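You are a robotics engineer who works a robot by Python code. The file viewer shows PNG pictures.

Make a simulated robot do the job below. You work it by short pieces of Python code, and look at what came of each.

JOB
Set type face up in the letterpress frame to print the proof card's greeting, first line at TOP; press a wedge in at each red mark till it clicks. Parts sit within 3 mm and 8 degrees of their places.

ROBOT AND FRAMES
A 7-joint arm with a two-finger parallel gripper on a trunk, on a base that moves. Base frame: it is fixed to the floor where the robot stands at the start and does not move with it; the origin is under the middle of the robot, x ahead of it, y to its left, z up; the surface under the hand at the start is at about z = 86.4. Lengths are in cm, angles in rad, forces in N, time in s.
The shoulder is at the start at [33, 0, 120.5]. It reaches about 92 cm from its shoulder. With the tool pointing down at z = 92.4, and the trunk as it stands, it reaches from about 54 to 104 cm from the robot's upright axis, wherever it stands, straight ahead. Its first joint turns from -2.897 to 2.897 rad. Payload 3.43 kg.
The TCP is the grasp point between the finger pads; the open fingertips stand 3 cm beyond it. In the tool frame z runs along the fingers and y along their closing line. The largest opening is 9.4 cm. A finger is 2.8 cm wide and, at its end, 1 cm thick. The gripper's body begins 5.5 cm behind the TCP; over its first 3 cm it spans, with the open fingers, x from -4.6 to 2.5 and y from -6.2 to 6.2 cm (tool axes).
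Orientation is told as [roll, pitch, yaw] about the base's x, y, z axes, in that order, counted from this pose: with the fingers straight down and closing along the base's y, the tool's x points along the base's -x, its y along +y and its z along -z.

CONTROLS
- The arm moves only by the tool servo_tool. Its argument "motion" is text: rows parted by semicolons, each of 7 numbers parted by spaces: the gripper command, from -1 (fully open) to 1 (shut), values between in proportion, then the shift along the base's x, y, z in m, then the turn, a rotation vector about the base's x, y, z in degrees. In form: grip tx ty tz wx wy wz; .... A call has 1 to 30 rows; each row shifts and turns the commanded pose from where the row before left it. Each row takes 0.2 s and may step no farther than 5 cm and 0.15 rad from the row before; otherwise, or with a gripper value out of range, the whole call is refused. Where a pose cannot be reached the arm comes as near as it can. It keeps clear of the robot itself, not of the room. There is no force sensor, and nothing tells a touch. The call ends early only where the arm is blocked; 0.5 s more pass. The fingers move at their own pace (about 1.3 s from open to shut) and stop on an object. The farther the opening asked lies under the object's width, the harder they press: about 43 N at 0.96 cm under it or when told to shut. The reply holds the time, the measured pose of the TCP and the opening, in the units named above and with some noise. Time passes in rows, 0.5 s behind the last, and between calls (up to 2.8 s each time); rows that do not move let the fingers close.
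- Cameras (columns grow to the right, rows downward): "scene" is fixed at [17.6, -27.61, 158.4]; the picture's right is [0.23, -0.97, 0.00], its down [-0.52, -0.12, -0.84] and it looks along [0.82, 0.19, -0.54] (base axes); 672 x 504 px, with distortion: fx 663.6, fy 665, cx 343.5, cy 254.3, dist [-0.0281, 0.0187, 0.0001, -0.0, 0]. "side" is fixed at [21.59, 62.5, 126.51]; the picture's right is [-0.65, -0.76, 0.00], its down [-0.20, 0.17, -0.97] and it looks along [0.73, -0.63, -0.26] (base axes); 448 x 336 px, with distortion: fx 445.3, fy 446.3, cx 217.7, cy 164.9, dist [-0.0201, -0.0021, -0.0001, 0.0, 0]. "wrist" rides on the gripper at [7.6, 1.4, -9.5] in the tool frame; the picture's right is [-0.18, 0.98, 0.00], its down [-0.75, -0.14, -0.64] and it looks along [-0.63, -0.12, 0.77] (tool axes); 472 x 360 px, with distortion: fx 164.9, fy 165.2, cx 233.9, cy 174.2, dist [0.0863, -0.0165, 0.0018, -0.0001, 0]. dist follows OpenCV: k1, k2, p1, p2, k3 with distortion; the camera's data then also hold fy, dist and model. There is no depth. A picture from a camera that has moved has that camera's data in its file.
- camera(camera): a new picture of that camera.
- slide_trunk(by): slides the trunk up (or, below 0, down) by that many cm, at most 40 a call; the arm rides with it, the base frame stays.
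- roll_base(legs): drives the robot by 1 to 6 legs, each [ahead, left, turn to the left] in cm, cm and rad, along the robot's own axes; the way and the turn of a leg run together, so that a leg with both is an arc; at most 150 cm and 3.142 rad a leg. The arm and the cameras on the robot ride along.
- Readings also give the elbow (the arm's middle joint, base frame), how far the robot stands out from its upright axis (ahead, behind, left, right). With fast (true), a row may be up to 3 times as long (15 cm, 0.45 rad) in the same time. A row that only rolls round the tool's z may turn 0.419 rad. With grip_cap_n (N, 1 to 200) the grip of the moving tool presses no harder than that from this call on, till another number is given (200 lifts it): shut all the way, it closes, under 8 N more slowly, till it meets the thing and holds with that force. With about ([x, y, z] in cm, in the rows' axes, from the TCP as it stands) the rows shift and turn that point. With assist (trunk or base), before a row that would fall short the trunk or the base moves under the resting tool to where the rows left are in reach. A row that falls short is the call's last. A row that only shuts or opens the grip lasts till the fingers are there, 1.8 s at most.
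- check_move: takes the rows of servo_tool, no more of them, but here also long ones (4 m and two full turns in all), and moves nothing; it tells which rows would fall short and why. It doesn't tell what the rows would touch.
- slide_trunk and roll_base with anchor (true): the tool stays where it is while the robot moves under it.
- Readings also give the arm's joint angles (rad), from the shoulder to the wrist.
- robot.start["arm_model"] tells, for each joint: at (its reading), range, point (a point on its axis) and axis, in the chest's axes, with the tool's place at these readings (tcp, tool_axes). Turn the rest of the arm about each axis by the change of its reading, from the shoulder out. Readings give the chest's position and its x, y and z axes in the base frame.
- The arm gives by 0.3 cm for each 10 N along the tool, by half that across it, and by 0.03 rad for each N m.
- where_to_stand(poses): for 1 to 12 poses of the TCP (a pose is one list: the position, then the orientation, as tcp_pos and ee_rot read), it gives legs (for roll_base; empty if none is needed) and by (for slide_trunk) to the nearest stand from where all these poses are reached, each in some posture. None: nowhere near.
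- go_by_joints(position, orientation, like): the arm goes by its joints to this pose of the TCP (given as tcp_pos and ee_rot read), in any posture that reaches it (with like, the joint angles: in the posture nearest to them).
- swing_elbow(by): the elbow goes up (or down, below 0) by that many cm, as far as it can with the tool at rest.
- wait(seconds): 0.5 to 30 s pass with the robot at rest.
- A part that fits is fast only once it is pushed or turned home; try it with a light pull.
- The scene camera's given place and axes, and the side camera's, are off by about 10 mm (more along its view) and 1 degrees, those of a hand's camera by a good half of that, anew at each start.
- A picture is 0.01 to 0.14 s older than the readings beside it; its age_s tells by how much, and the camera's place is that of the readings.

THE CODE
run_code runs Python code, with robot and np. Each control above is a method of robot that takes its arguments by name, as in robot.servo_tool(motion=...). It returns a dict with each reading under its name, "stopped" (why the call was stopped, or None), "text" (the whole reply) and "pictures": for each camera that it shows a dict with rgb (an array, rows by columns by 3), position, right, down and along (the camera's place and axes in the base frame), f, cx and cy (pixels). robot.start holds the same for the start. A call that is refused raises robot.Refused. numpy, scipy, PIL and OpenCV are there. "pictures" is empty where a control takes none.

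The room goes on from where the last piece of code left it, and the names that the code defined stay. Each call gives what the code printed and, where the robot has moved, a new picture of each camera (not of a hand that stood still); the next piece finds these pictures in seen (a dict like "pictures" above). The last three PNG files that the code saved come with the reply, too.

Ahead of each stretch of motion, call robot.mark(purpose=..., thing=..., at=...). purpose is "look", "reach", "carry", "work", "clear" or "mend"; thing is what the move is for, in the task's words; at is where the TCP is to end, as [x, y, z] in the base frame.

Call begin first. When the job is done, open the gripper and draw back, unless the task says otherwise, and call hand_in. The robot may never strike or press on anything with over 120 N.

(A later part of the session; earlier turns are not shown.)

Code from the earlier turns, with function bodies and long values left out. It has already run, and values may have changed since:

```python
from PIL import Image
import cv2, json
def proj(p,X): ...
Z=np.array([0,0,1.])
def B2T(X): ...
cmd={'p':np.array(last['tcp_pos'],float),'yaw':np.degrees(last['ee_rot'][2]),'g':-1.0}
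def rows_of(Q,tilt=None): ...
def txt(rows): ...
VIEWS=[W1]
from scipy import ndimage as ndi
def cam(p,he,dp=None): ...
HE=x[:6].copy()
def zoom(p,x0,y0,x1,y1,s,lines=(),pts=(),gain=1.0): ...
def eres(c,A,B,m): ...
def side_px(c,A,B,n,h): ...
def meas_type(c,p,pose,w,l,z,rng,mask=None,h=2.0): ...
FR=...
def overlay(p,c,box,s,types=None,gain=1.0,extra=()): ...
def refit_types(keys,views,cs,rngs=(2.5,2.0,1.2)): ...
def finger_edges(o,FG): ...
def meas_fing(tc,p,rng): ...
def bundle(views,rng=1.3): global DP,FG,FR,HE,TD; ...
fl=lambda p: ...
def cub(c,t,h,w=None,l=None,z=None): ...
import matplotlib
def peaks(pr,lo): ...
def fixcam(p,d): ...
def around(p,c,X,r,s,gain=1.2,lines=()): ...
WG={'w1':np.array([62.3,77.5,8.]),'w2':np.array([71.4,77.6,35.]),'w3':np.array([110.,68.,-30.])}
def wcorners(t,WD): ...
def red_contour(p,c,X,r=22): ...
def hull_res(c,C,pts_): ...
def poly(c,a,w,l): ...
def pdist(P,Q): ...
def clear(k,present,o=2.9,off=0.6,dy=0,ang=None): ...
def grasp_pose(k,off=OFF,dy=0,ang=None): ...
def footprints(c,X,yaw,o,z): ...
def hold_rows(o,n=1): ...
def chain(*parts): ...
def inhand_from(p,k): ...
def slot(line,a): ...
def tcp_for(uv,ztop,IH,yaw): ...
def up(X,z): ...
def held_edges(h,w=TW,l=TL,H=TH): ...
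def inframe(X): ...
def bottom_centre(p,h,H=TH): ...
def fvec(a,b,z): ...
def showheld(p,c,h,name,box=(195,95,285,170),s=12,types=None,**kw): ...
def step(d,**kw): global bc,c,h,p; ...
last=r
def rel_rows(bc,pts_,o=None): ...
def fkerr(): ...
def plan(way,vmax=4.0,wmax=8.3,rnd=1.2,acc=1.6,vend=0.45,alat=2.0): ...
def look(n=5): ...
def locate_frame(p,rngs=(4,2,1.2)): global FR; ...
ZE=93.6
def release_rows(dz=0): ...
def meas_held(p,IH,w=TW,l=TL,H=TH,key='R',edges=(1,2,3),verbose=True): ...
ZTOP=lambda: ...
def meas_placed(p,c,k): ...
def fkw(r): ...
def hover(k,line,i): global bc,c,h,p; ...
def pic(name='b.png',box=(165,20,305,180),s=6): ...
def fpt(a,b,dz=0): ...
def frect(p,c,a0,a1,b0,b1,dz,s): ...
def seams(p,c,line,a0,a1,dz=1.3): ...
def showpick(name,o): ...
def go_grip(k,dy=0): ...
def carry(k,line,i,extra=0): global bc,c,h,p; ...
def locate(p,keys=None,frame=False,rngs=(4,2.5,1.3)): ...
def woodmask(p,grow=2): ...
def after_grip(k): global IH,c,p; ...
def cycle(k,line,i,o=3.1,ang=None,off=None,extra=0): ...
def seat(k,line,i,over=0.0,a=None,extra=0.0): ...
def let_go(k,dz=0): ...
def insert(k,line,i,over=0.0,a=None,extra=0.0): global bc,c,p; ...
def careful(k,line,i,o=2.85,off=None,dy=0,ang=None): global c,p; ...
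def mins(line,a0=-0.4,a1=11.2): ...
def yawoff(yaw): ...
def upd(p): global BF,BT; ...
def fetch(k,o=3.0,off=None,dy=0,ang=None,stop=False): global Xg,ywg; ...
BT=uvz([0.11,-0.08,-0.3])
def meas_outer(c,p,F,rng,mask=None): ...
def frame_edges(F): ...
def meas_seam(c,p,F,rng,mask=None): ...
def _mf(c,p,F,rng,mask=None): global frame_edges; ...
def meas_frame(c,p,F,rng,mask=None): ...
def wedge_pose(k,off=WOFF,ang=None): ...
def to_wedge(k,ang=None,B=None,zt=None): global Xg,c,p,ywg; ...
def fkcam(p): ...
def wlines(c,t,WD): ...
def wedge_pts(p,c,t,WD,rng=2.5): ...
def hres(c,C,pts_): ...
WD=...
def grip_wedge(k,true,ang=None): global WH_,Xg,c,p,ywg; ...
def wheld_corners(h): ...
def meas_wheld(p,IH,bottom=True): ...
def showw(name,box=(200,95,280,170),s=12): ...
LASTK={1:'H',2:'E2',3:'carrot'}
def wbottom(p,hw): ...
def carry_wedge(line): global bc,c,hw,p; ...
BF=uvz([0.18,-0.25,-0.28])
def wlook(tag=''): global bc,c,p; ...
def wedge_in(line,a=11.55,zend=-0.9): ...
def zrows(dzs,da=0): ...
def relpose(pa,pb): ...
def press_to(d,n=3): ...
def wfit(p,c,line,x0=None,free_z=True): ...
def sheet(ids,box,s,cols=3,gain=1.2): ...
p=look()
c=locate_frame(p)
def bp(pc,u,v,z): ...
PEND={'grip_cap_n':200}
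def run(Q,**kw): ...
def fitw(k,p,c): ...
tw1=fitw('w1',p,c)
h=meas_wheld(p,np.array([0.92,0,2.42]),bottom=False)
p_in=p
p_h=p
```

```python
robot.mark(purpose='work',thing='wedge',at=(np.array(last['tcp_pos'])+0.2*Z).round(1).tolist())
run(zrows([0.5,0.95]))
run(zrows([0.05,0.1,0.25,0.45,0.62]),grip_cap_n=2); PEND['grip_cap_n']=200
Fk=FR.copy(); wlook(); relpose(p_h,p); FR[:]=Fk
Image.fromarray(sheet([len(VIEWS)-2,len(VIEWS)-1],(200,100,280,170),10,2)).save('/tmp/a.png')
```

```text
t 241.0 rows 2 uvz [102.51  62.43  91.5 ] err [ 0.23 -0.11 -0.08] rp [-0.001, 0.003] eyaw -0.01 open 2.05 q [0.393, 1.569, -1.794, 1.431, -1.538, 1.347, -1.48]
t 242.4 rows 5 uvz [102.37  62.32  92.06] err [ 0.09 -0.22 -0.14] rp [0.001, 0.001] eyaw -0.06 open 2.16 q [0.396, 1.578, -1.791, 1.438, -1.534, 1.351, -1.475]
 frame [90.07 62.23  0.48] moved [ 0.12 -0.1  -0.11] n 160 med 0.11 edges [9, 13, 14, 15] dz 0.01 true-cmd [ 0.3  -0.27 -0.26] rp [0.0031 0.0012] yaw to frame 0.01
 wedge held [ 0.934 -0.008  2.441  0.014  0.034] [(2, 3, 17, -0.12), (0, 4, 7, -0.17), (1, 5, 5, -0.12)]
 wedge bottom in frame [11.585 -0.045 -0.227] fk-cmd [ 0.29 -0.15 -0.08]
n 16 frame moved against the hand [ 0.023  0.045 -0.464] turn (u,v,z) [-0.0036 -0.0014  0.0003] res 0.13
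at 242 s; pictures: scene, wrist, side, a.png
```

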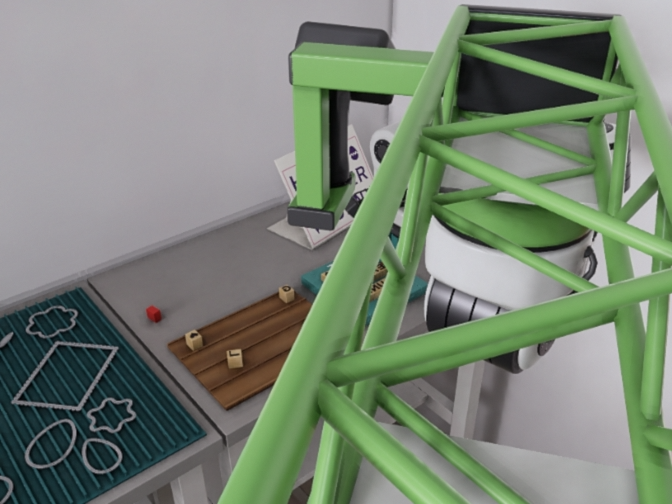

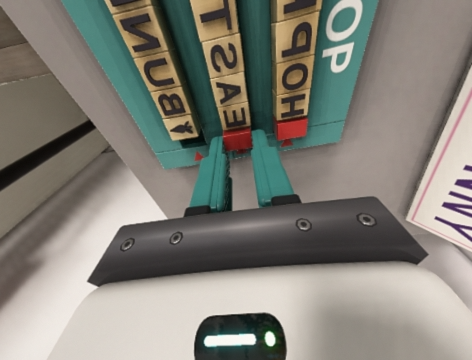

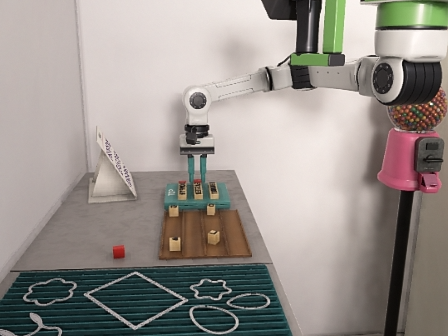

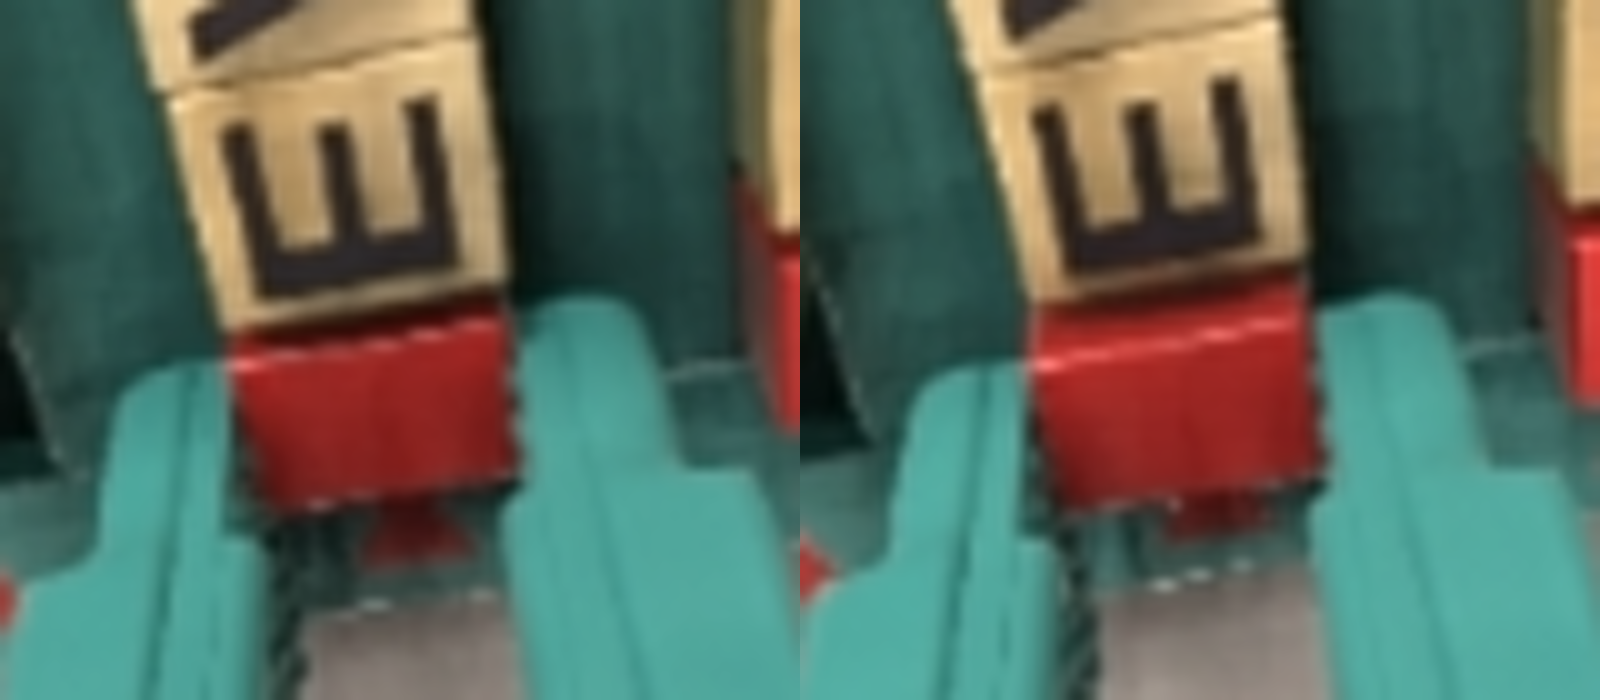

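```python
for i,v in enumerate(VIEWS):
    if 'FR' in v and i<74: print(i,B2T(v['tcp']).round(1),end=' | ')
```

```text
14 [91.5 62.3 91.1] | 16 [93.9 62.4 92.3] | 17 [93.6 62.3 91. ] | 19 [95.6 62.4 92.6] | 20 [95.2 62.3 91.3] | 23 [97.8 62.3 92.2] | 24 [97.3 62.3 91.1] | 26 [99.1 62.3 92.3] | 27 [98.6 62.4 91.2] | 30 [101.3  62.3  92.5] | 31 [100.5  62.5  91.5] | 32 [100.4  62.6  91.4] | 34 [92.4 57.9 92. ] | 35 [91.9 58.2 91.2] | 37 [94.2 58.1 92.4] | 38 [93.8 58.2 91.1] | 40 [96.1 58.1 92.2] | 41 [95.5 58.2 91.4] | 44 [98.  58.2 92.5] | 45 [97.4 58.2 91.2] | 47 [99.5 58.2 92.5] | 48 [99.  58.3 90.9] | 51 [101.3  58.4  92.5] | 52 [100.8  58.2  91. ] | 54 [92.1 66.6 92.2] | 55 [91.7 66.5 91.1] | 57 [94.1 66.5 92.5] | 58 [93.6 66.6 91.2] | 60 [95.8 66.6 92.5] | 61 [95.4 66.5 91.3] | 63 [97.8 66.7 92.4] | 64 [97.2 66.6 91.1] | 67 [99.4 66.6 92.5] | 68 [98.7 66.7 91.3] | 71 [102.   66.7  92.2] | 72 [101.3  66.7  91.1] | 73 [101.3  66.7  91.1] | def frect(p,c,a0,a1,b0,b1,dz,s):
    aa,bb=np.meshgrid(a0+(np.arange(int((a1-a0)*s))+.5)/s,b1-(np.arange(int((b1-b0)*s))+.5)/s)
    L=np.stack([aa,bb],-1)@rot2(FR[2]).T+FR[:2]; m=proj(c,uvz(np.dstack([L,np.full(aa.shape,FR[3]+dz)]))).astype(np.float32)
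    im=np.clip(cv2.remap(p['avg'],m[...,0],m[...,1],cv2.INTER_CUBIC),0,255).astype(np.uint8)
    for a in np.arange(np.ceil(a0*10),a1*10): x=int((a/10-a0)*s); cv2.line(im,(x,0),(x,14 if a%10==0 else 8 if a%5==0 else 4),(255,255,0),1)
    for a in np.arange(np.ceil(a0),a1): cv2.putText(im,'%d'%a,(int((a-a0)*s)-4,28),0,.45,(255,255,0),1)
    return im

at 242 s; pictures: none, as the robot has not moved
```

```python
def enh(i,line,s=16,hw_=26,hh=24):
    v=VIEWS[i]; Fs=FR.copy(); FR[:3]=v['FR'][:3]; cc=cam(v,HE,v['dp']); b=(2-line)*FR[6]
    q=proj(cc,np.array([fpt(11.4,b,-0.5)]))[0]; x0,y0=int(q[0])-hw_,int(q[1])-hh
    L=[proj(cc,np.array([fpt(a,b+bb,z) for a,bb in((9,-1.15),(12.37,-1.15),(12.37,1.15),(9,1.15))])) for z in(-0.82,)]
    FR[:]=Fs
    vv={'avg':255*(v['avg']/140).clip(0,1)**0.6}
    return zoom(vv,x0,y0,x0+2*hw_,y0+2*hh,s,[]),zoom(vv,x0,y0,x0+2*hw_,y0+2*hh,s,L)
ims=[enh(i,l,9) for i,l in((61,2),(64,2),(68,2),(73,2))]
ims2=[enh(i,l,9) for i,l in((24,1),(27,1),(32,1),(27,3))]
Image.fromarray(np.vstack([np.hstack([a for a,b in ims]),np.hstack([a for a,b in ims2]),np.hstack([b for a,b in ims2])])).save('/tmp/a.png')
```

```text
at 242 s; pictures: a.png
```

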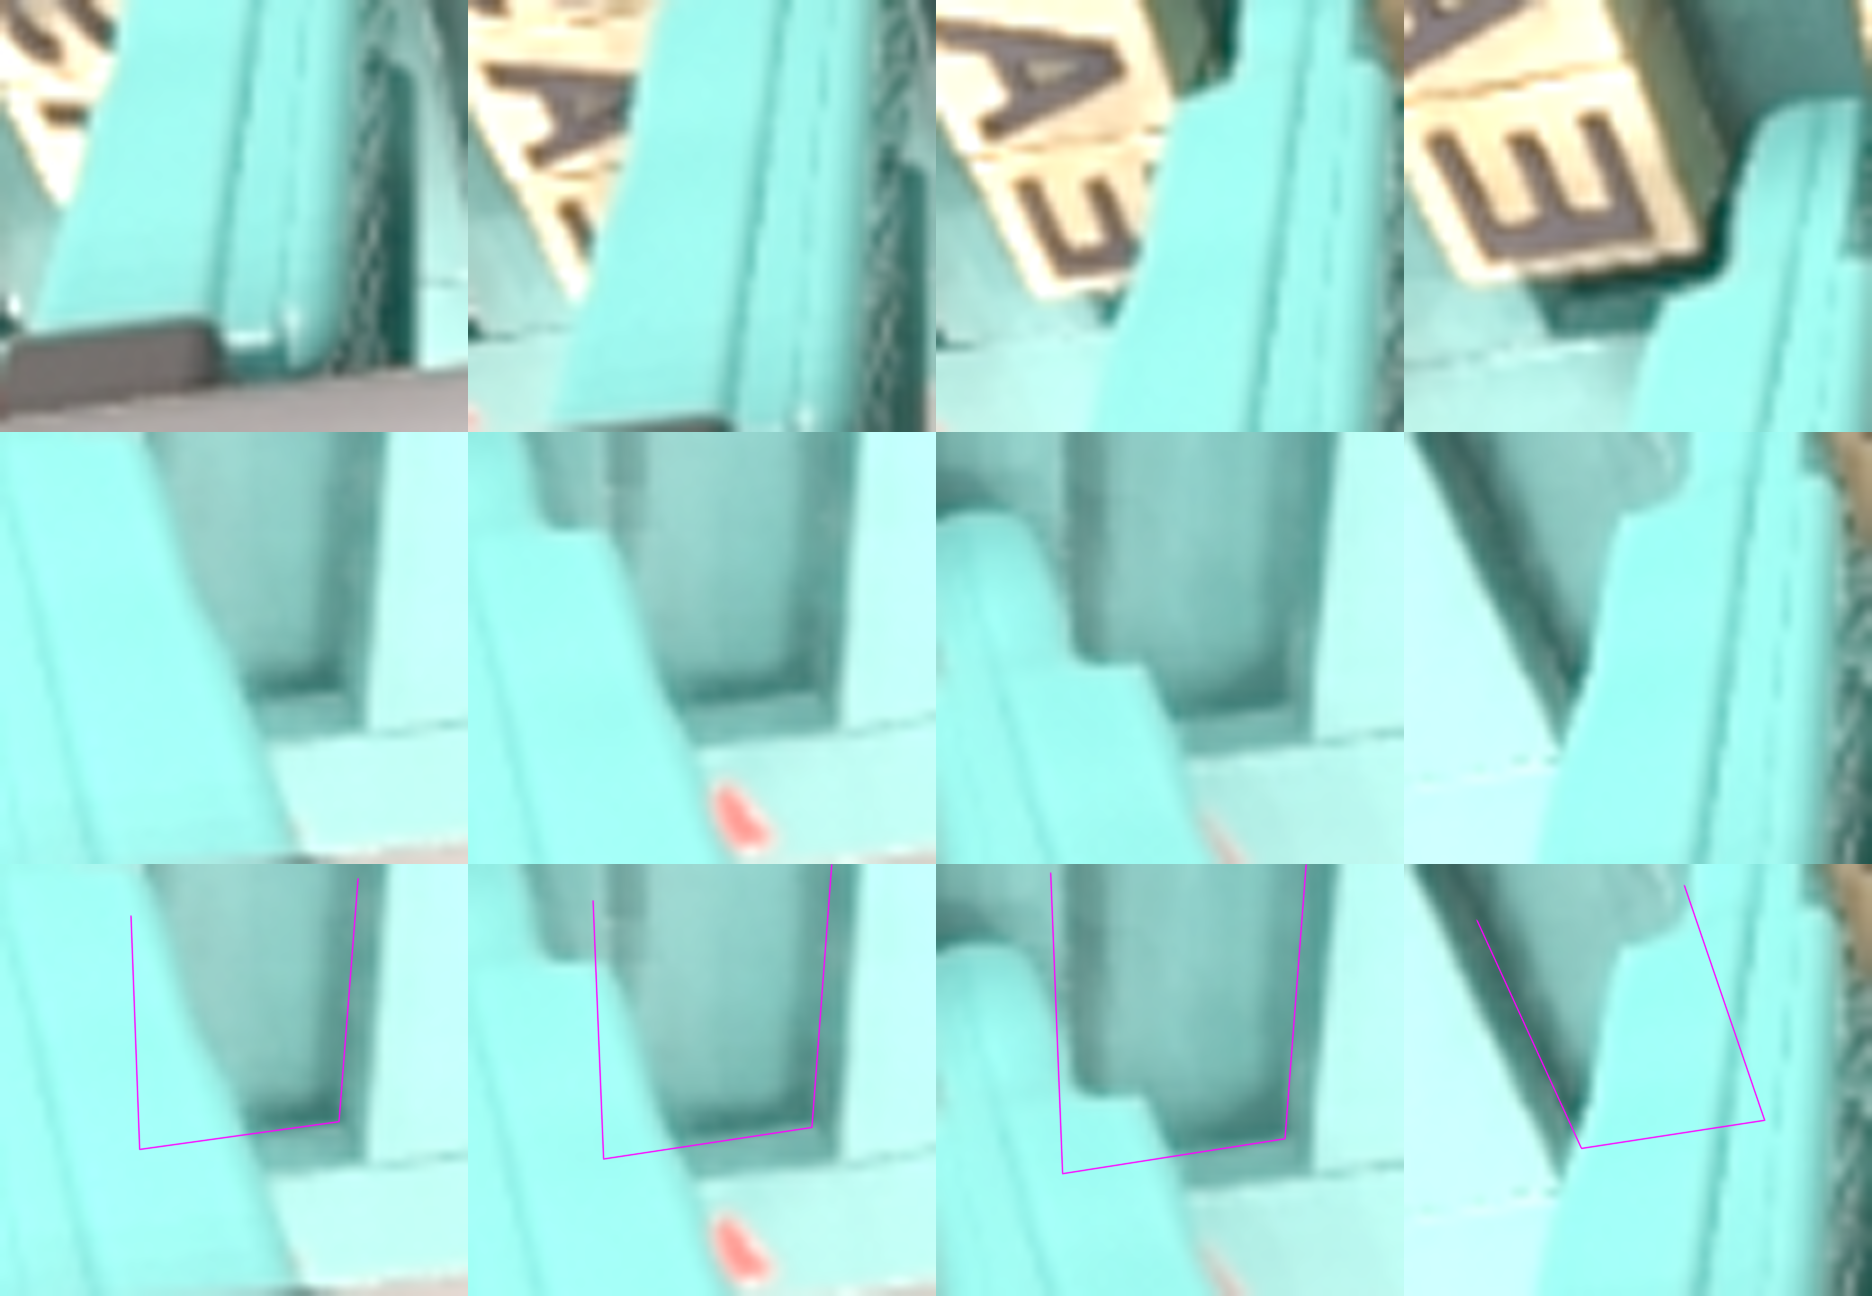

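```python
for i in (14,17,20,24,27,35,38,41,45,48,52,55,58,61,64,68,72,78,82,89): print(i,round(VIEWS[i]['true'][2]-FR[3]-3,2),end=' | ')
print()
robot.mark(purpose='mend',thing='wedge',at=(np.array(last['tcp_pos'])-0.55*Z).round(1).tolist())
run(rel_rows(np.zeros(3),[(0.02,0.02,-0.2),(0.04,0.03,-0.45),(0.05,0.03,-0.7),(0.05,0.03,-1.1),(0.05,0.03,-1.55),(0.05,0.03,-1.95),(0.05,0.03,-1.95),(0.05,0.03,-1.95),(0.05,0.03,-1.95)]))
wlook(); relpose(p_h,p); p_h2=p
Image.fromarray(sheet([89,len(VIEWS)-3,len(VIEWS)-1],(200,100,280,170),8,3)).save('/tmp/a.png')
```

```text
14 0.33 | 17 0.28 | 20 0.54 | 24 0.32 | 27 0.43 | 35 0.39 | 38 0.4 | 41 0.58 | 45 0.44 | 48 0.29 | 52 0.31 | 55 0.28 | 58 0.29 | 61 0.4 | 64 0.29 | 68 0.53 | 72 0.28 | 78 0.26 | 82 0.26 | 89 0.66 | 
t 244.3 rows 9 uvz [102.53  62.45  91.6 ] err [ 0.2  -0.12  1.35] rp [0.002, 0.008] eyaw 0.05 open 2.09 q [0.391, 1.566, -1.794, 1.422, -1.534, 1.347, -1.487]
 frame [90.08 62.36  0.45] moved [ 0.12  0.03 -0.14] n 188 med 0.09 edges [9, 13, 14, 15] dz -0.10 true-cmd [ 0.31 -0.12  1.18] rp [0.0026 0.0087] yaw to frame 0.10
 wedge held [ 0.898 -0.029  2.462 -0.033  0.009] [(2, 3, 17, -0.11), (0, 4, 4, -0.12)]
 wedge bottom in frame [ 1.16e+01  4.00e-03 -7.28e-01] fk-cmd [ 0.3  -0.    1.47]
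n 17 frame moved against the hand [ 0.001 -0.002  0.007] turn (u,v,z) [-0.0009 -0.0038 -0.0005] res 0.04
at 244 s; pictures: scene, wrist, side, a.png
```

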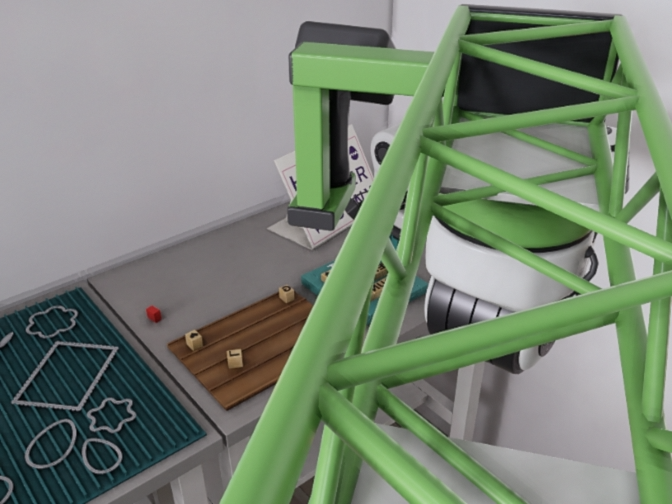

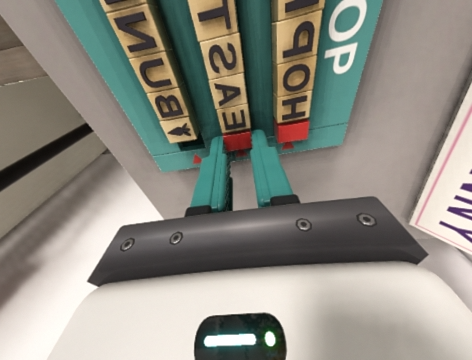

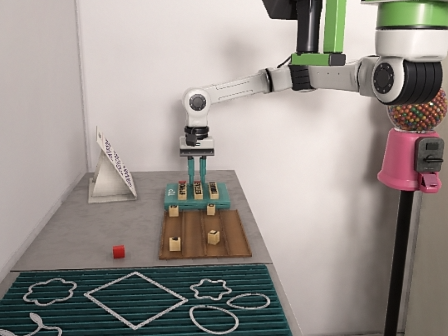

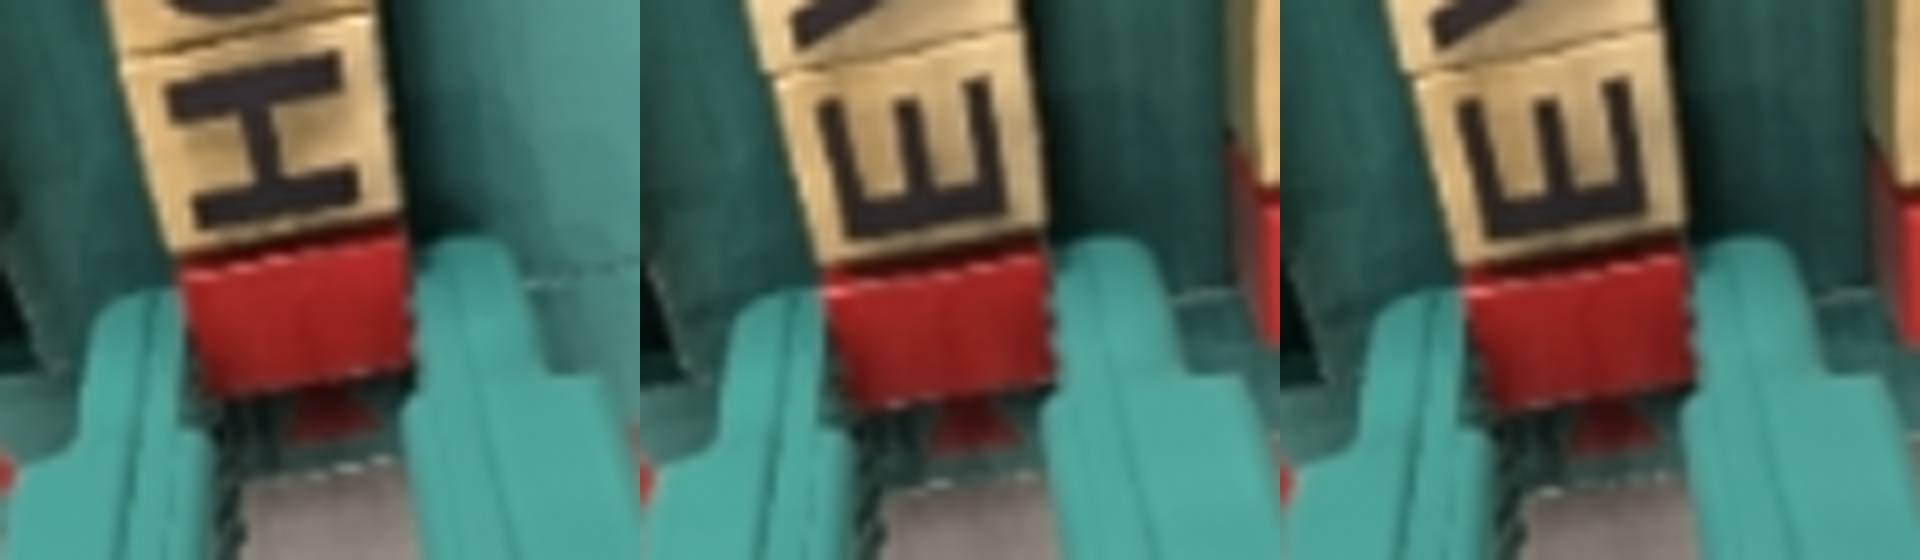

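```python
import matplotlib; matplotlib.use('Agg')
def prof(v,x0=230,x1=243):
    # profile down the picture, along the slant of the edges
    ys=np.arange(120,166,0.1); xs=np.arange(x0,x1,0.5); Y=ys[:,None]-0.172*(xs[None]-236.5); X=np.broadcast_to(xs,Y.shape)
    return ys,np.stack([ndi.map_coordinates(v['avg'][...,k],[Y,X],order=3).mean(1) for k in range(3)],1)
ids=[75,77,82,85,86,88,89,90,92,94,95,96,97,98,99]; print(len(VIEWS))
ims=[]
for i in ids:
    ys,pr=prof(VIEWS[i]); im=np.repeat(np.clip(pr*1.3,0,255).astype(np.uint8)[:,None],110,1); im=cv2.resize(im,None,fx=1,fy=2); cv2.putText(im,str(i),(5,20),0,.7,(255,255,255),2); ims+= [im,np.zeros((im.shape[0],4,3),np.uint8)]
    R_,G_=pr[:,0],pr[:,1]; dR=np.gradient(R_); 
    w=(ys>143)&(ys<154); far=ys[w][np.argmin(np.gradient(R_-G_)[w])]
    w=(ys>128)&(ys<138); hl=ys[w][np.argmax((R_-ndi.gaussian_filter1d(R_,12))[w]*((R_>2*G_)[w]))]
    w=(ys>125)&(ys<135); ty=ys[w][np.argmin(np.gradient(G_)[w])]
    w=(ys>153)&(ys<165); fo=ys[w][np.argmax(dR[w])]
    print(i,'type edge %.1f highlight %.1f far %.1f frame out %.1f | width %.1f far-out %.1f type-out %.1f'%(ty,hl,far,fo,far-hl,far-fo,ty-fo))
Image.fromarray(np.hstack(ims)).save('/tmp/a.png')
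```

```text
Traceback (most recent call last):
  File "code96", line 1, in <module>
    import matplotlib; matplotlib.use('Agg')
    ^^^^^^^^^^^^^^^^^
ModuleNotFoundError: No module named 'matplotlib'
at 244 s; pictures: none, as the robot has not moved
```

```python
def prof(v,x0=230,x1=243):
    ys=np.arange(120,166,0.1); xs=np.arange(x0,x1,0.5); Y=ys[:,None]-0.172*(xs[None]-236.5); X=np.broadcast_to(xs,Y.shape)
    return ys,np.stack([ndi.map_coordinates(v['avg'][...,k],[Y,X],order=3).mean(1) for k in range(3)],1)
def edges(i):
    ys,pr=prof(VIEWS[i]); R_,G_=pr[:,0],pr[:,1]; dR=np.gradient(R_)
    w=(ys>143)&(ys<154); far=ys[w][np.argmin(np.gradient(R_-G_)[w])]
    w=(ys>128)&(ys<138); hl=ys[w][np.argmax((R_-ndi.gaussian_filter1d(R_,12))[w]*((R_>2*G_)[w]))]
    w=(ys>125)&(ys<135); ty=ys[w][np.argmin(np.gradient(G_)[w])]
    w=(ys>153)&(ys<165); fo=ys[w][np.argmax(dR[w])]
    print(i,'type edge %.1f highlight %.1f far %.1f frame out %.1f | width %.1f far-out %.1f type-out %.1f'%(ty,hl,far,fo,far-hl,far-fo,ty-fo)); return pr
ids=[75,77,82,85,86,88,89,90,92,94,95,96,97,98,99]; print(len(VIEWS))
ims=[]
for i in ids:
    pr=edges(i); im=np.repeat(np.clip(pr*1.3,0,255).astype(np.uint8)[:,None],110,1); im=cv2.resize(im,None,fx=1,fy=2); cv2.putText(im,str(i),(5,20),0,.7,(255,255,255),2); ims+= [im,np.zeros((im.shape[0],4,3),np.uint8)]
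Image.fromarray(np.hstack(ims)).save('/tmp/a.png')
```

```text
100
75 type edge 134.8 highlight 134.0 far 150.2 frame out 154.7 | width 16.2 far-out -4.5 type-out -19.9
77 type edge 130.6 highlight 134.7 far 150.4 frame out 160.5 | width 15.7 far-out -10.1 type-out -29.9
82 type edge 131.3 highlight 134.9 far 150.4 frame out 161.2 | width 15.5 far-out -10.8 type-out -29.9
85 type edge 135.0 highlight 134.3 far 150.4 frame out 157.1 | width 16.1 far-out -6.7 type-out -22.1
86 type edge 131.2 highlight 135.1 far 150.8 frame out 161.1 | width 15.7 far-out -10.3 type-out -29.9
88 type edge 128.0 highlight 131.8 far 147.5 frame out 158.0 | width 15.7 far-out -10.5 type-out -30.0
89 type edge 128.4 highlight 131.9 far 147.5 frame out 158.5 | width 15.6 far-out -11.0 type-out -30.1
90 type edge 128.7 highlight 132.0 far 147.5 frame out 158.4 | width 15.5 far-out -10.9 type-out -29.7
92 type edge 129.1 highlight 133.3 far 148.8 frame out 158.9 | width 15.5 far-out -10.1 type-out -29.8
94 type edge 134.3 highlight 133.5 far 149.2 frame out 153.5 | width 15.7 far-out -4.3 type-out -19.2
95 type edge 134.5 highlight 133.6 far 148.9 frame out 155.6 | width 15.3 far-out -6.7 type-out -21.1
96 type edge 130.2 highlight 134.2 far 149.2 frame out 159.6 | width 15.0 far-out -10.4 type-out -29.4
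97 type edge 130.1 highlight 134.2 far 149.2 frame out 159.7 | width 15.0 far-out -10.5 type-out -29.6
98 type edge 134.6 highlight 133.8 far 149.1 frame out 157.1 | width 15.3 far-out -8.0 type-out -22.5
99 type edge 130.1 highlight 134.2 far 149.3 frame out 159.9 | width 15.1 far-out -10.6 type-out -29.8
at 244 s; pictures: a.png
```

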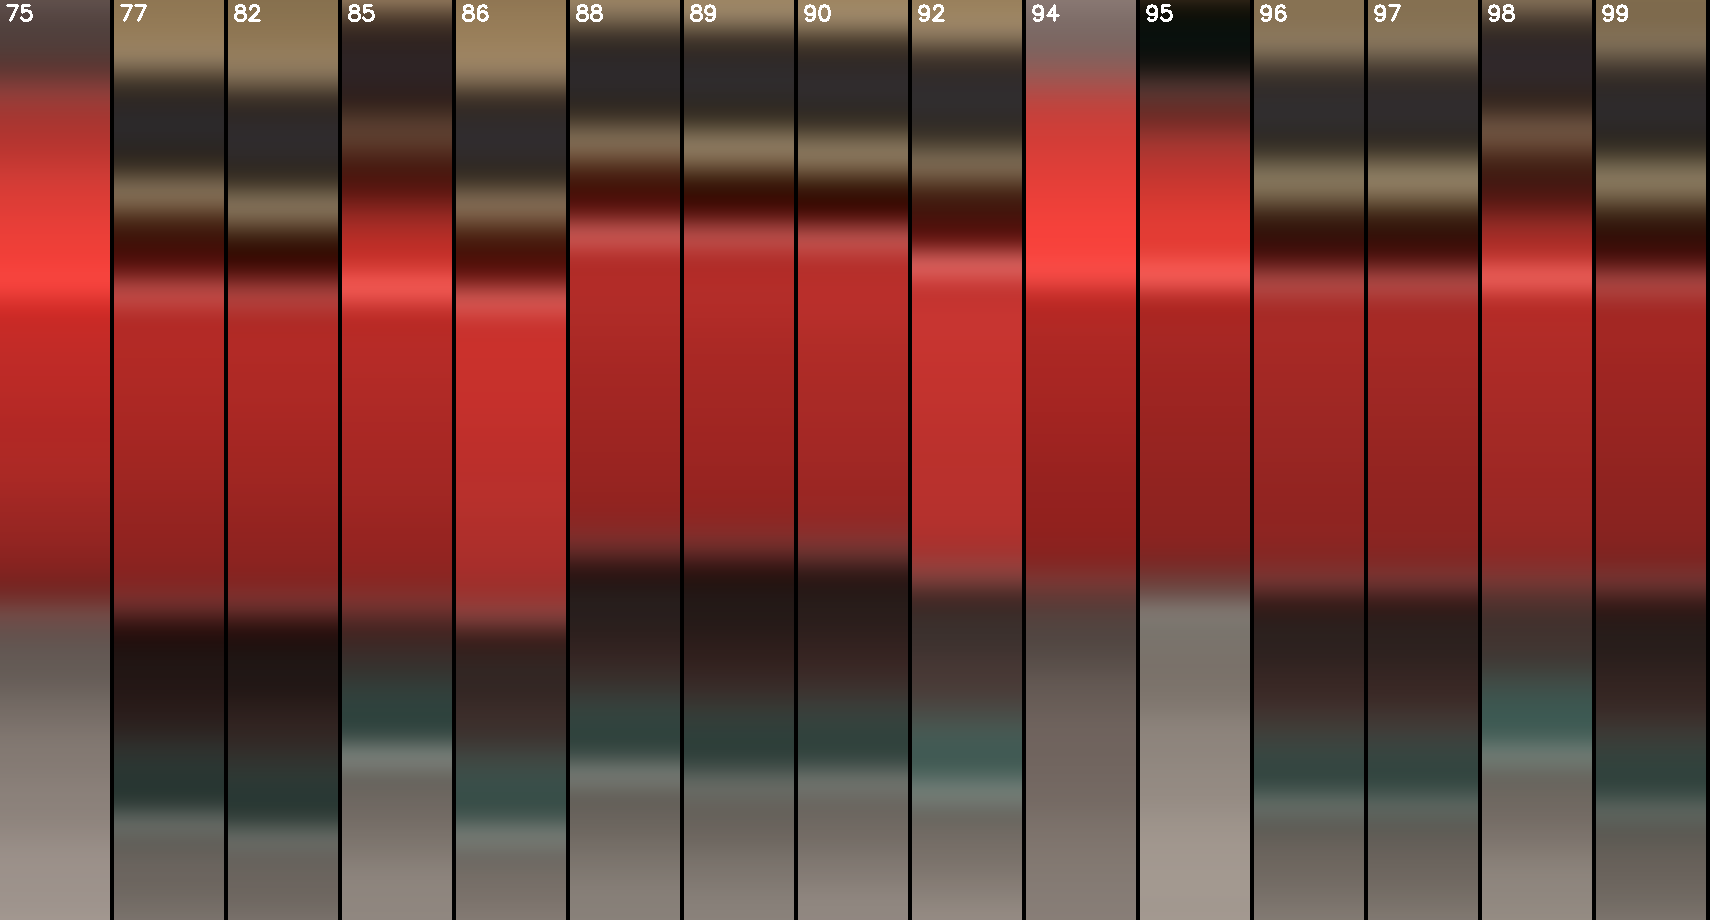

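```python
robot.mark(purpose='work',thing='wedge',at=(np.array(last['tcp_pos'])+0.1*Z).round(1).tolist())
run(zrows([0.65,1.2]))
run(zrows([0.05,0.1,0.15,0.4,0.65]),grip_cap_n=2); PEND['grip_cap_n']=200
Fk=FR.copy(); wlook(); relpose(p_h2,p); FR[:]=Fk; edges(len(VIEWS)-1)
Image.fromarray(sheet([len(VIEWS)-2,len(VIEWS)-1],(200,100,280,170),10,2)).save('/tmp/a.png')
```

```text
t 244.9 rows 2 uvz [102.51  62.44  91.61] err [ 0.19 -0.13  0.16] rp [0.002, 0.007] eyaw -0.06 open 2.07 q [0.394, 1.569, -1.796, 1.433, -1.536, 1.346, -1.48]
t 246.1 rows 5 uvz [102.5   62.46  91.6 ] err [ 0.17 -0.11 -0.5 ] rp [-0.004, 0.0] eyaw -0.01 open 2.17 q [0.391, 1.55, -1.782, 1.428, -1.56, 1.363, -1.478]
 frame [89.9  62.18  0.58] moved [-0.17 -0.18  0.13] n 208 med 0.09 edges [9, 13, 14, 15] dz 0.13 true-cmd [ 0.11 -0.26 -0.68] rp [-0.0034  0.0015] yaw to frame 0.07
 wedge held [ 0.894 -0.028  2.462 -0.102  0.009] [(2, 3, 17, -0.11), (0, 4, 4, -0.14)]
 wedge bottom in frame [ 1.1613e+01 -5.0000e-03 -7.4400e-01] fk-cmd [ 0.1  -0.14 -0.62]
n 16 frame moved against the hand [ 0.004 -0.001  0.019] turn (u,v,z) [ 0.0031  0.0089 -0.0009] res 0.07
100 type edge 130.4 highlight 134.4 far 149.3 frame out 159.8 | width 14.9 far-out -10.5 type-out -29.4
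at 246 s; pictures: scene, wrist, side, a.png
```

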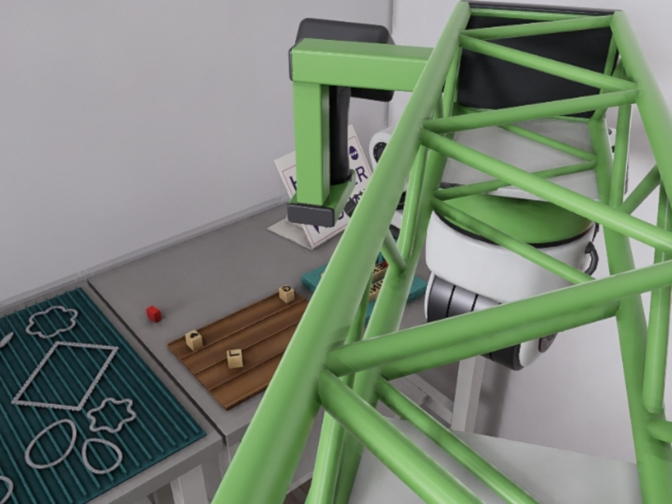

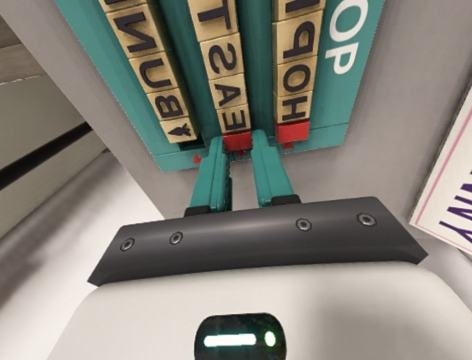

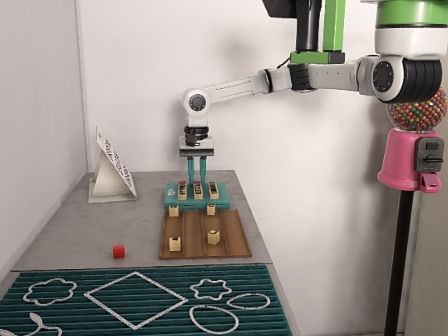

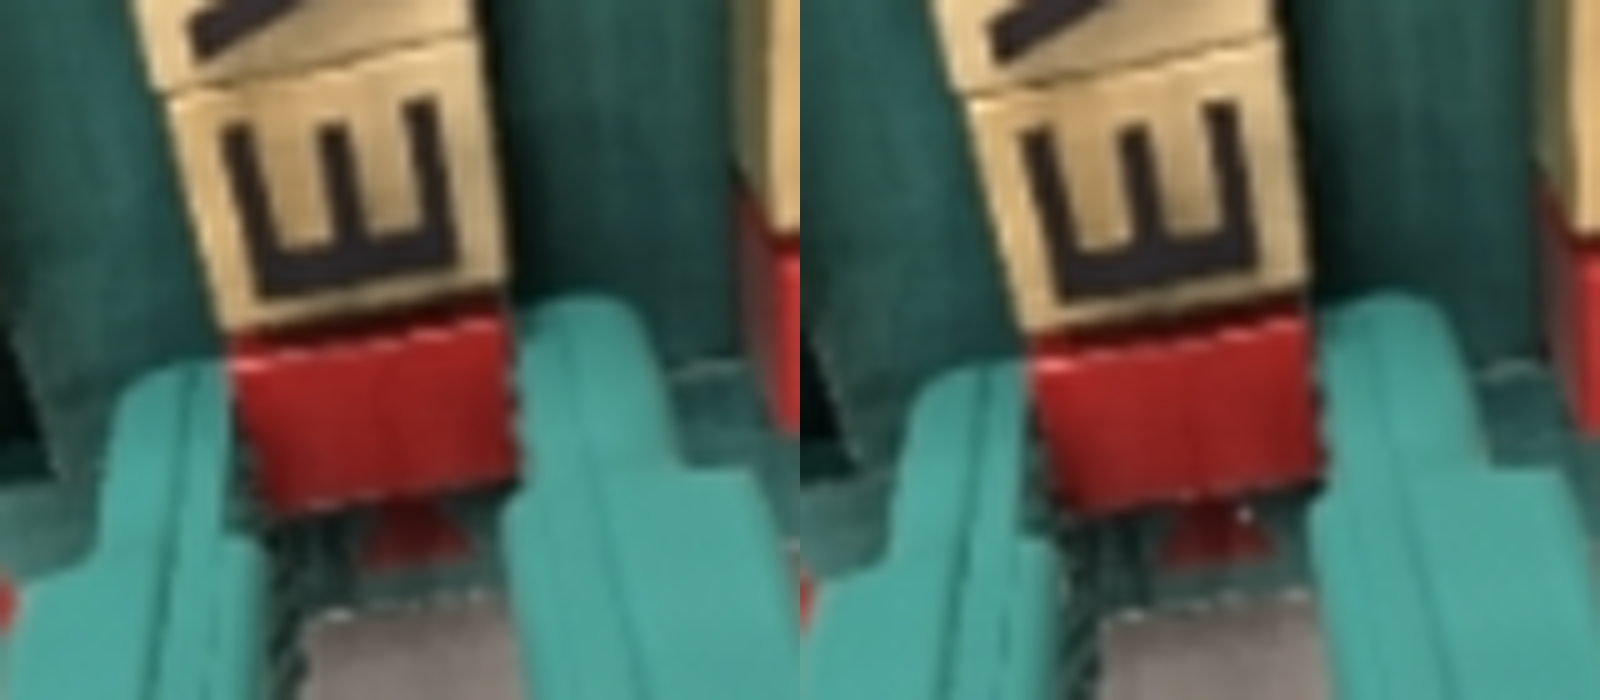

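```python
robot.mark(purpose='clear',thing='wedge',at=(np.array(last['tcp_pos'])).round(1).tolist())
run(chain(lambda:zrows([-0.35]),lambda:hold_rows(2.85)))
p=look(); c=locate_frame(p); edges(91); edges(92); edges(len(VIEWS)-1); print(wfit(p,c,2),wfit(p,c,1)); p_rel2=p
pic('/tmp/a.png',(170,60,330,180),8)
Xg,ywg=wedge_pose('w1'); print(B2T(Xg),ywg)
Q=plan([(up(cmd['p'],ZE+0.5),None,None),(up(Xg,ZE+0.3),ywg,3.6),(Xg+1.9*Z,ywg,3.6)]); print(len(Q),robot.check_move(motion=txt(rows_of(Q if len(Q)<=30 else Q[::-2][::-1])))['text'])
```

```text
t 247.2 rows 2 uvz [102.47  62.51  91.45] err [ 0.14 -0.07 -0.3 ] rp [-0.004, 0.002] eyaw -0.01 open 2.89 q [0.389, 1.548, -1.782, 1.422, -1.56, 1.36, -1.482]
 frame [89.95 62.26  0.55] moved [-0.13 -0.11  0.1 ] n 213 med 0.10 edges [9, 13, 14, 15] dz 0.09 true-cmd [ 0.18 -0.11 -0.42] rp [-0.0021  0.0027] yaw to frame 0.13
91 type edge 127.9 highlight 131.4 far 147.0 frame out 158.4 | width 15.6 far-out -11.4 type-out -30.5
92 type edge 129.1 highlight 133.3 far 148.8 frame out 158.9 | width 15.5 far-out -10.1 type-out -29.8
101 type edge 130.5 highlight 134.7 far 149.7 frame out 160.2 | width 15.0 far-out -10.5 type-out -29.7
[11.65687446 -0.01363225  1.27712985] [11.68091611  4.22636538  1.31794392]
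[62.93146942 78.66074463 90.28518405] -24.023218689490207
16 every row is in reach
at 247 s; pictures: scene, wrist, side, a.png
```

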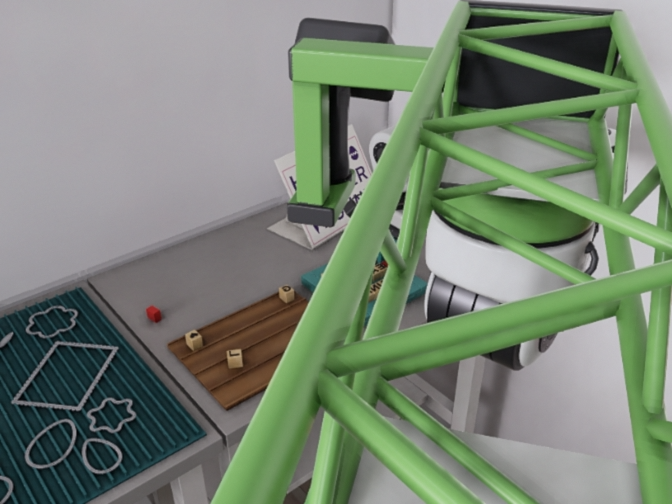

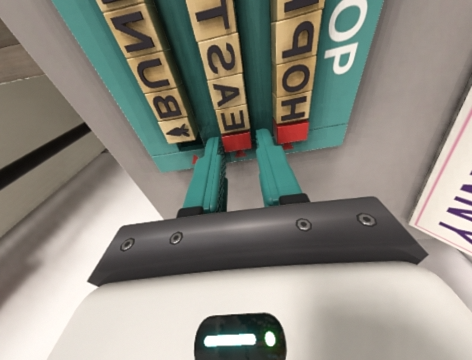

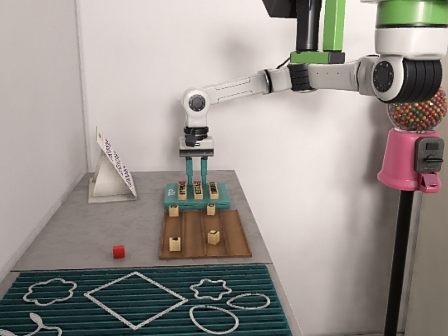

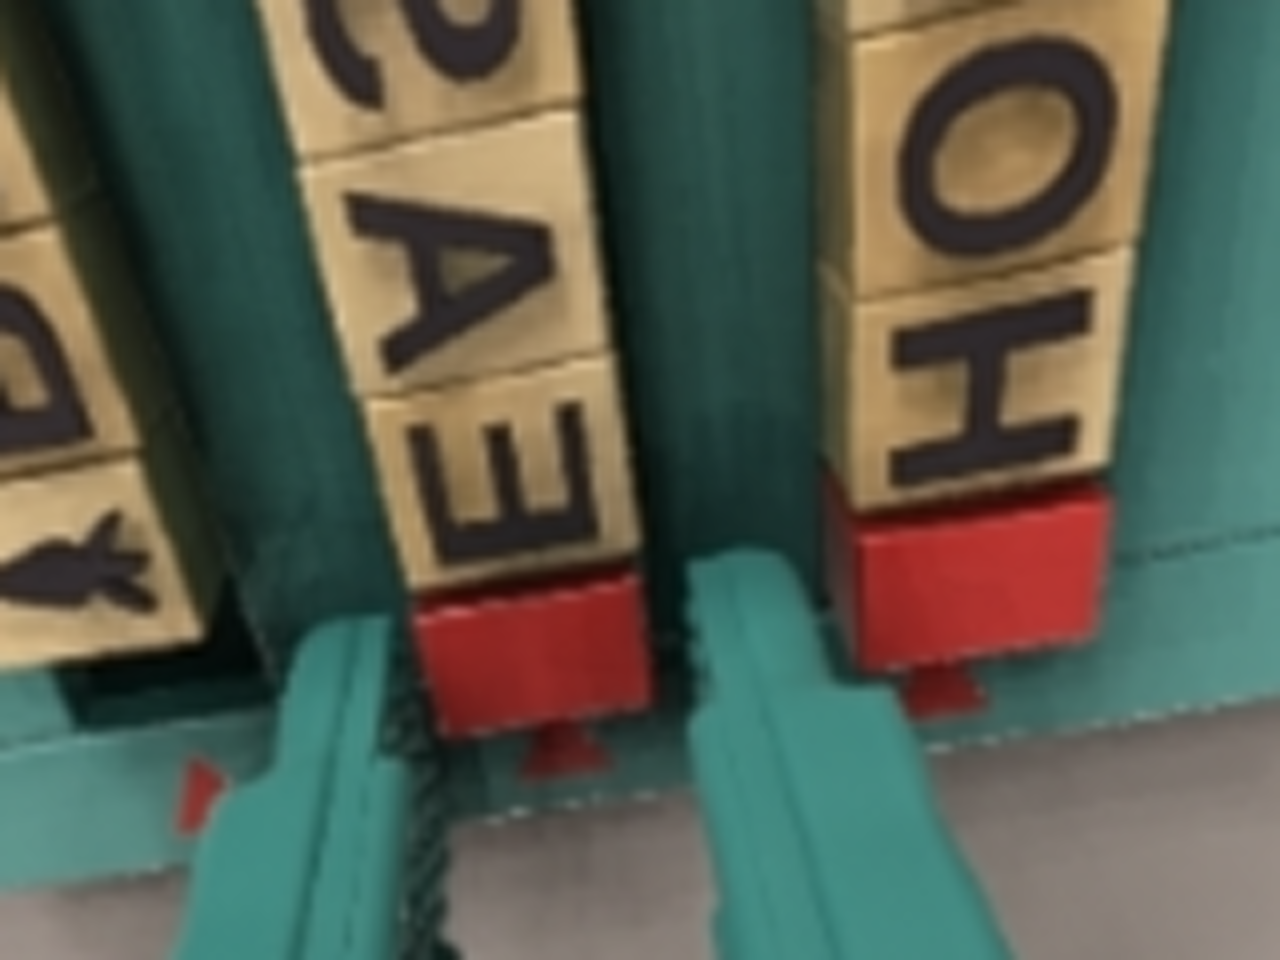

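```python
to_wedge('w1',B=BT)
t=fitw('w1',p,c); print(B2T(p['true']),B2T(p['true']-cmd['p']))
Image.fromarray(zoom(p,190,70,290,180,9,wlines(c,t,WD),gain=1.1)).save('/tmp/b.png')
```

```text
t 251.3 rows 16 uvz [62.97 78.61 92.14] err [ 0.14 -0.26 -0.36] rp [-0.005, 0.002] eyaw 0.02 open 3.54 q [-0.541, 1.518, -1.733, 1.011, -1.525, 1.407, -1.176]
 wedge w1 [61.93 78.49 13.24] was [62.05 78.46 12.78] n 59 med 0.21
[63.05096182 78.48857721 91.97578696] [ 0.22003687 -0.37392942 -0.52513729]
at 251 s; pictures: scene, wrist, side, b.png
```

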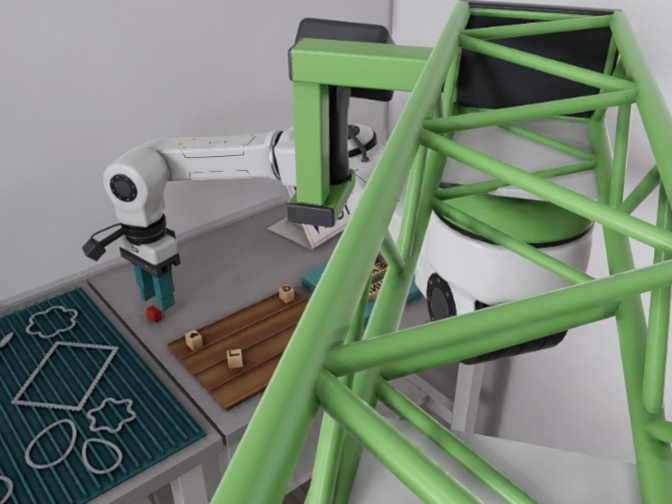

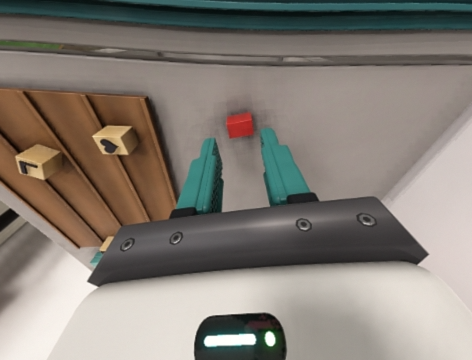

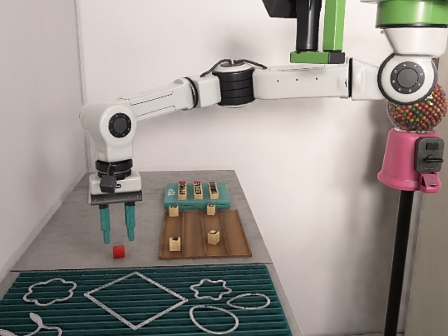

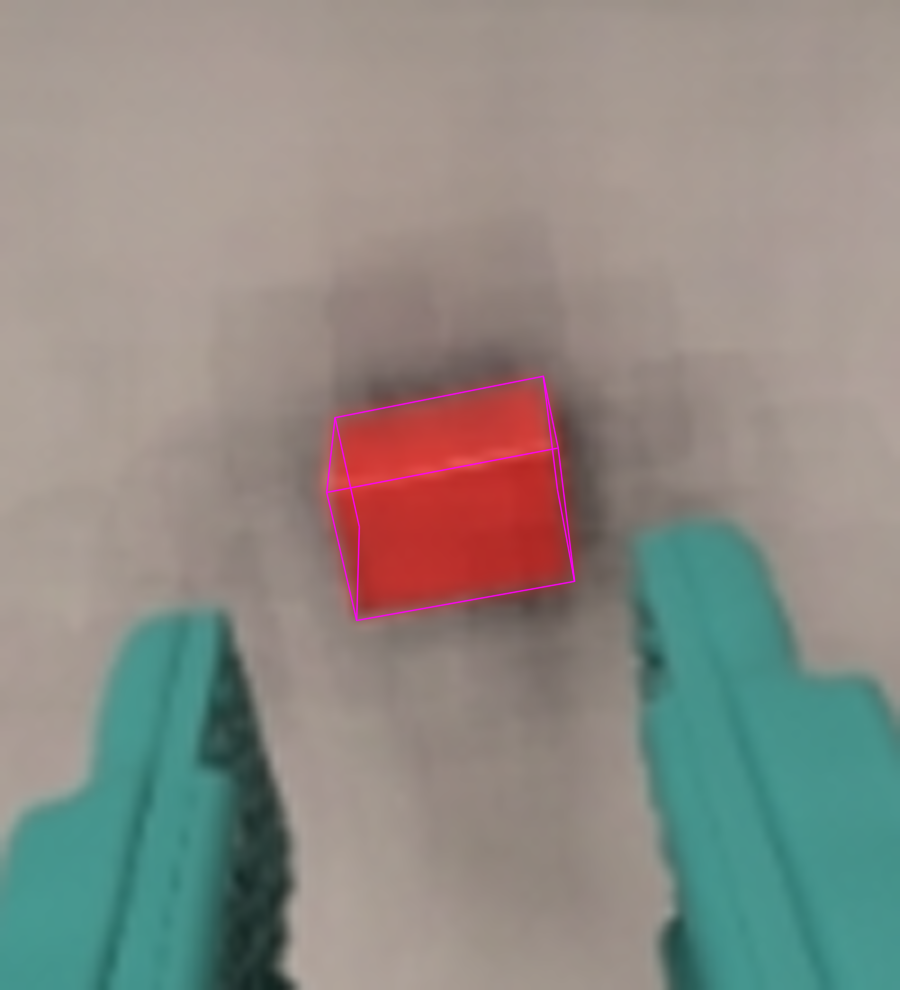

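```python
WG['w1']=t
true_fk=p['true']+0.1*Z; IH=grip_wedge('w1',true_fk.copy()); hw=meas_wheld(p,IH+[0,0,0.05],bottom=False); edges(len(VIEWS)-1); showw('/tmp/b.png')
```

```text
t 253.5 rows 5 uvz [62.89 78.96 90.42] err [ 0.31 -0.11 -0.29] rp [-0.003, 0.005] eyaw 0.01 open 2.06 q [-0.56, 1.491, -1.744, 0.97, -1.536, 1.386, -1.203]
 in hand [ 1.06 -0.14  2.38] open 2.06
 wedge held [ 9.710e-01  8.000e-03  2.478e+00  2.000e-03 -3.900e-02] [(2, 3, 17, -0.12), (0, 4, 8, -0.01), (1, 5, 8, -0.0)]
103 type edge 133.5 highlight 132.7 far 148.3 frame out 153.1 | width 15.6 far-out -4.8 type-out -19.6
at 254 s; pictures: scene, wrist, side, b.png
```

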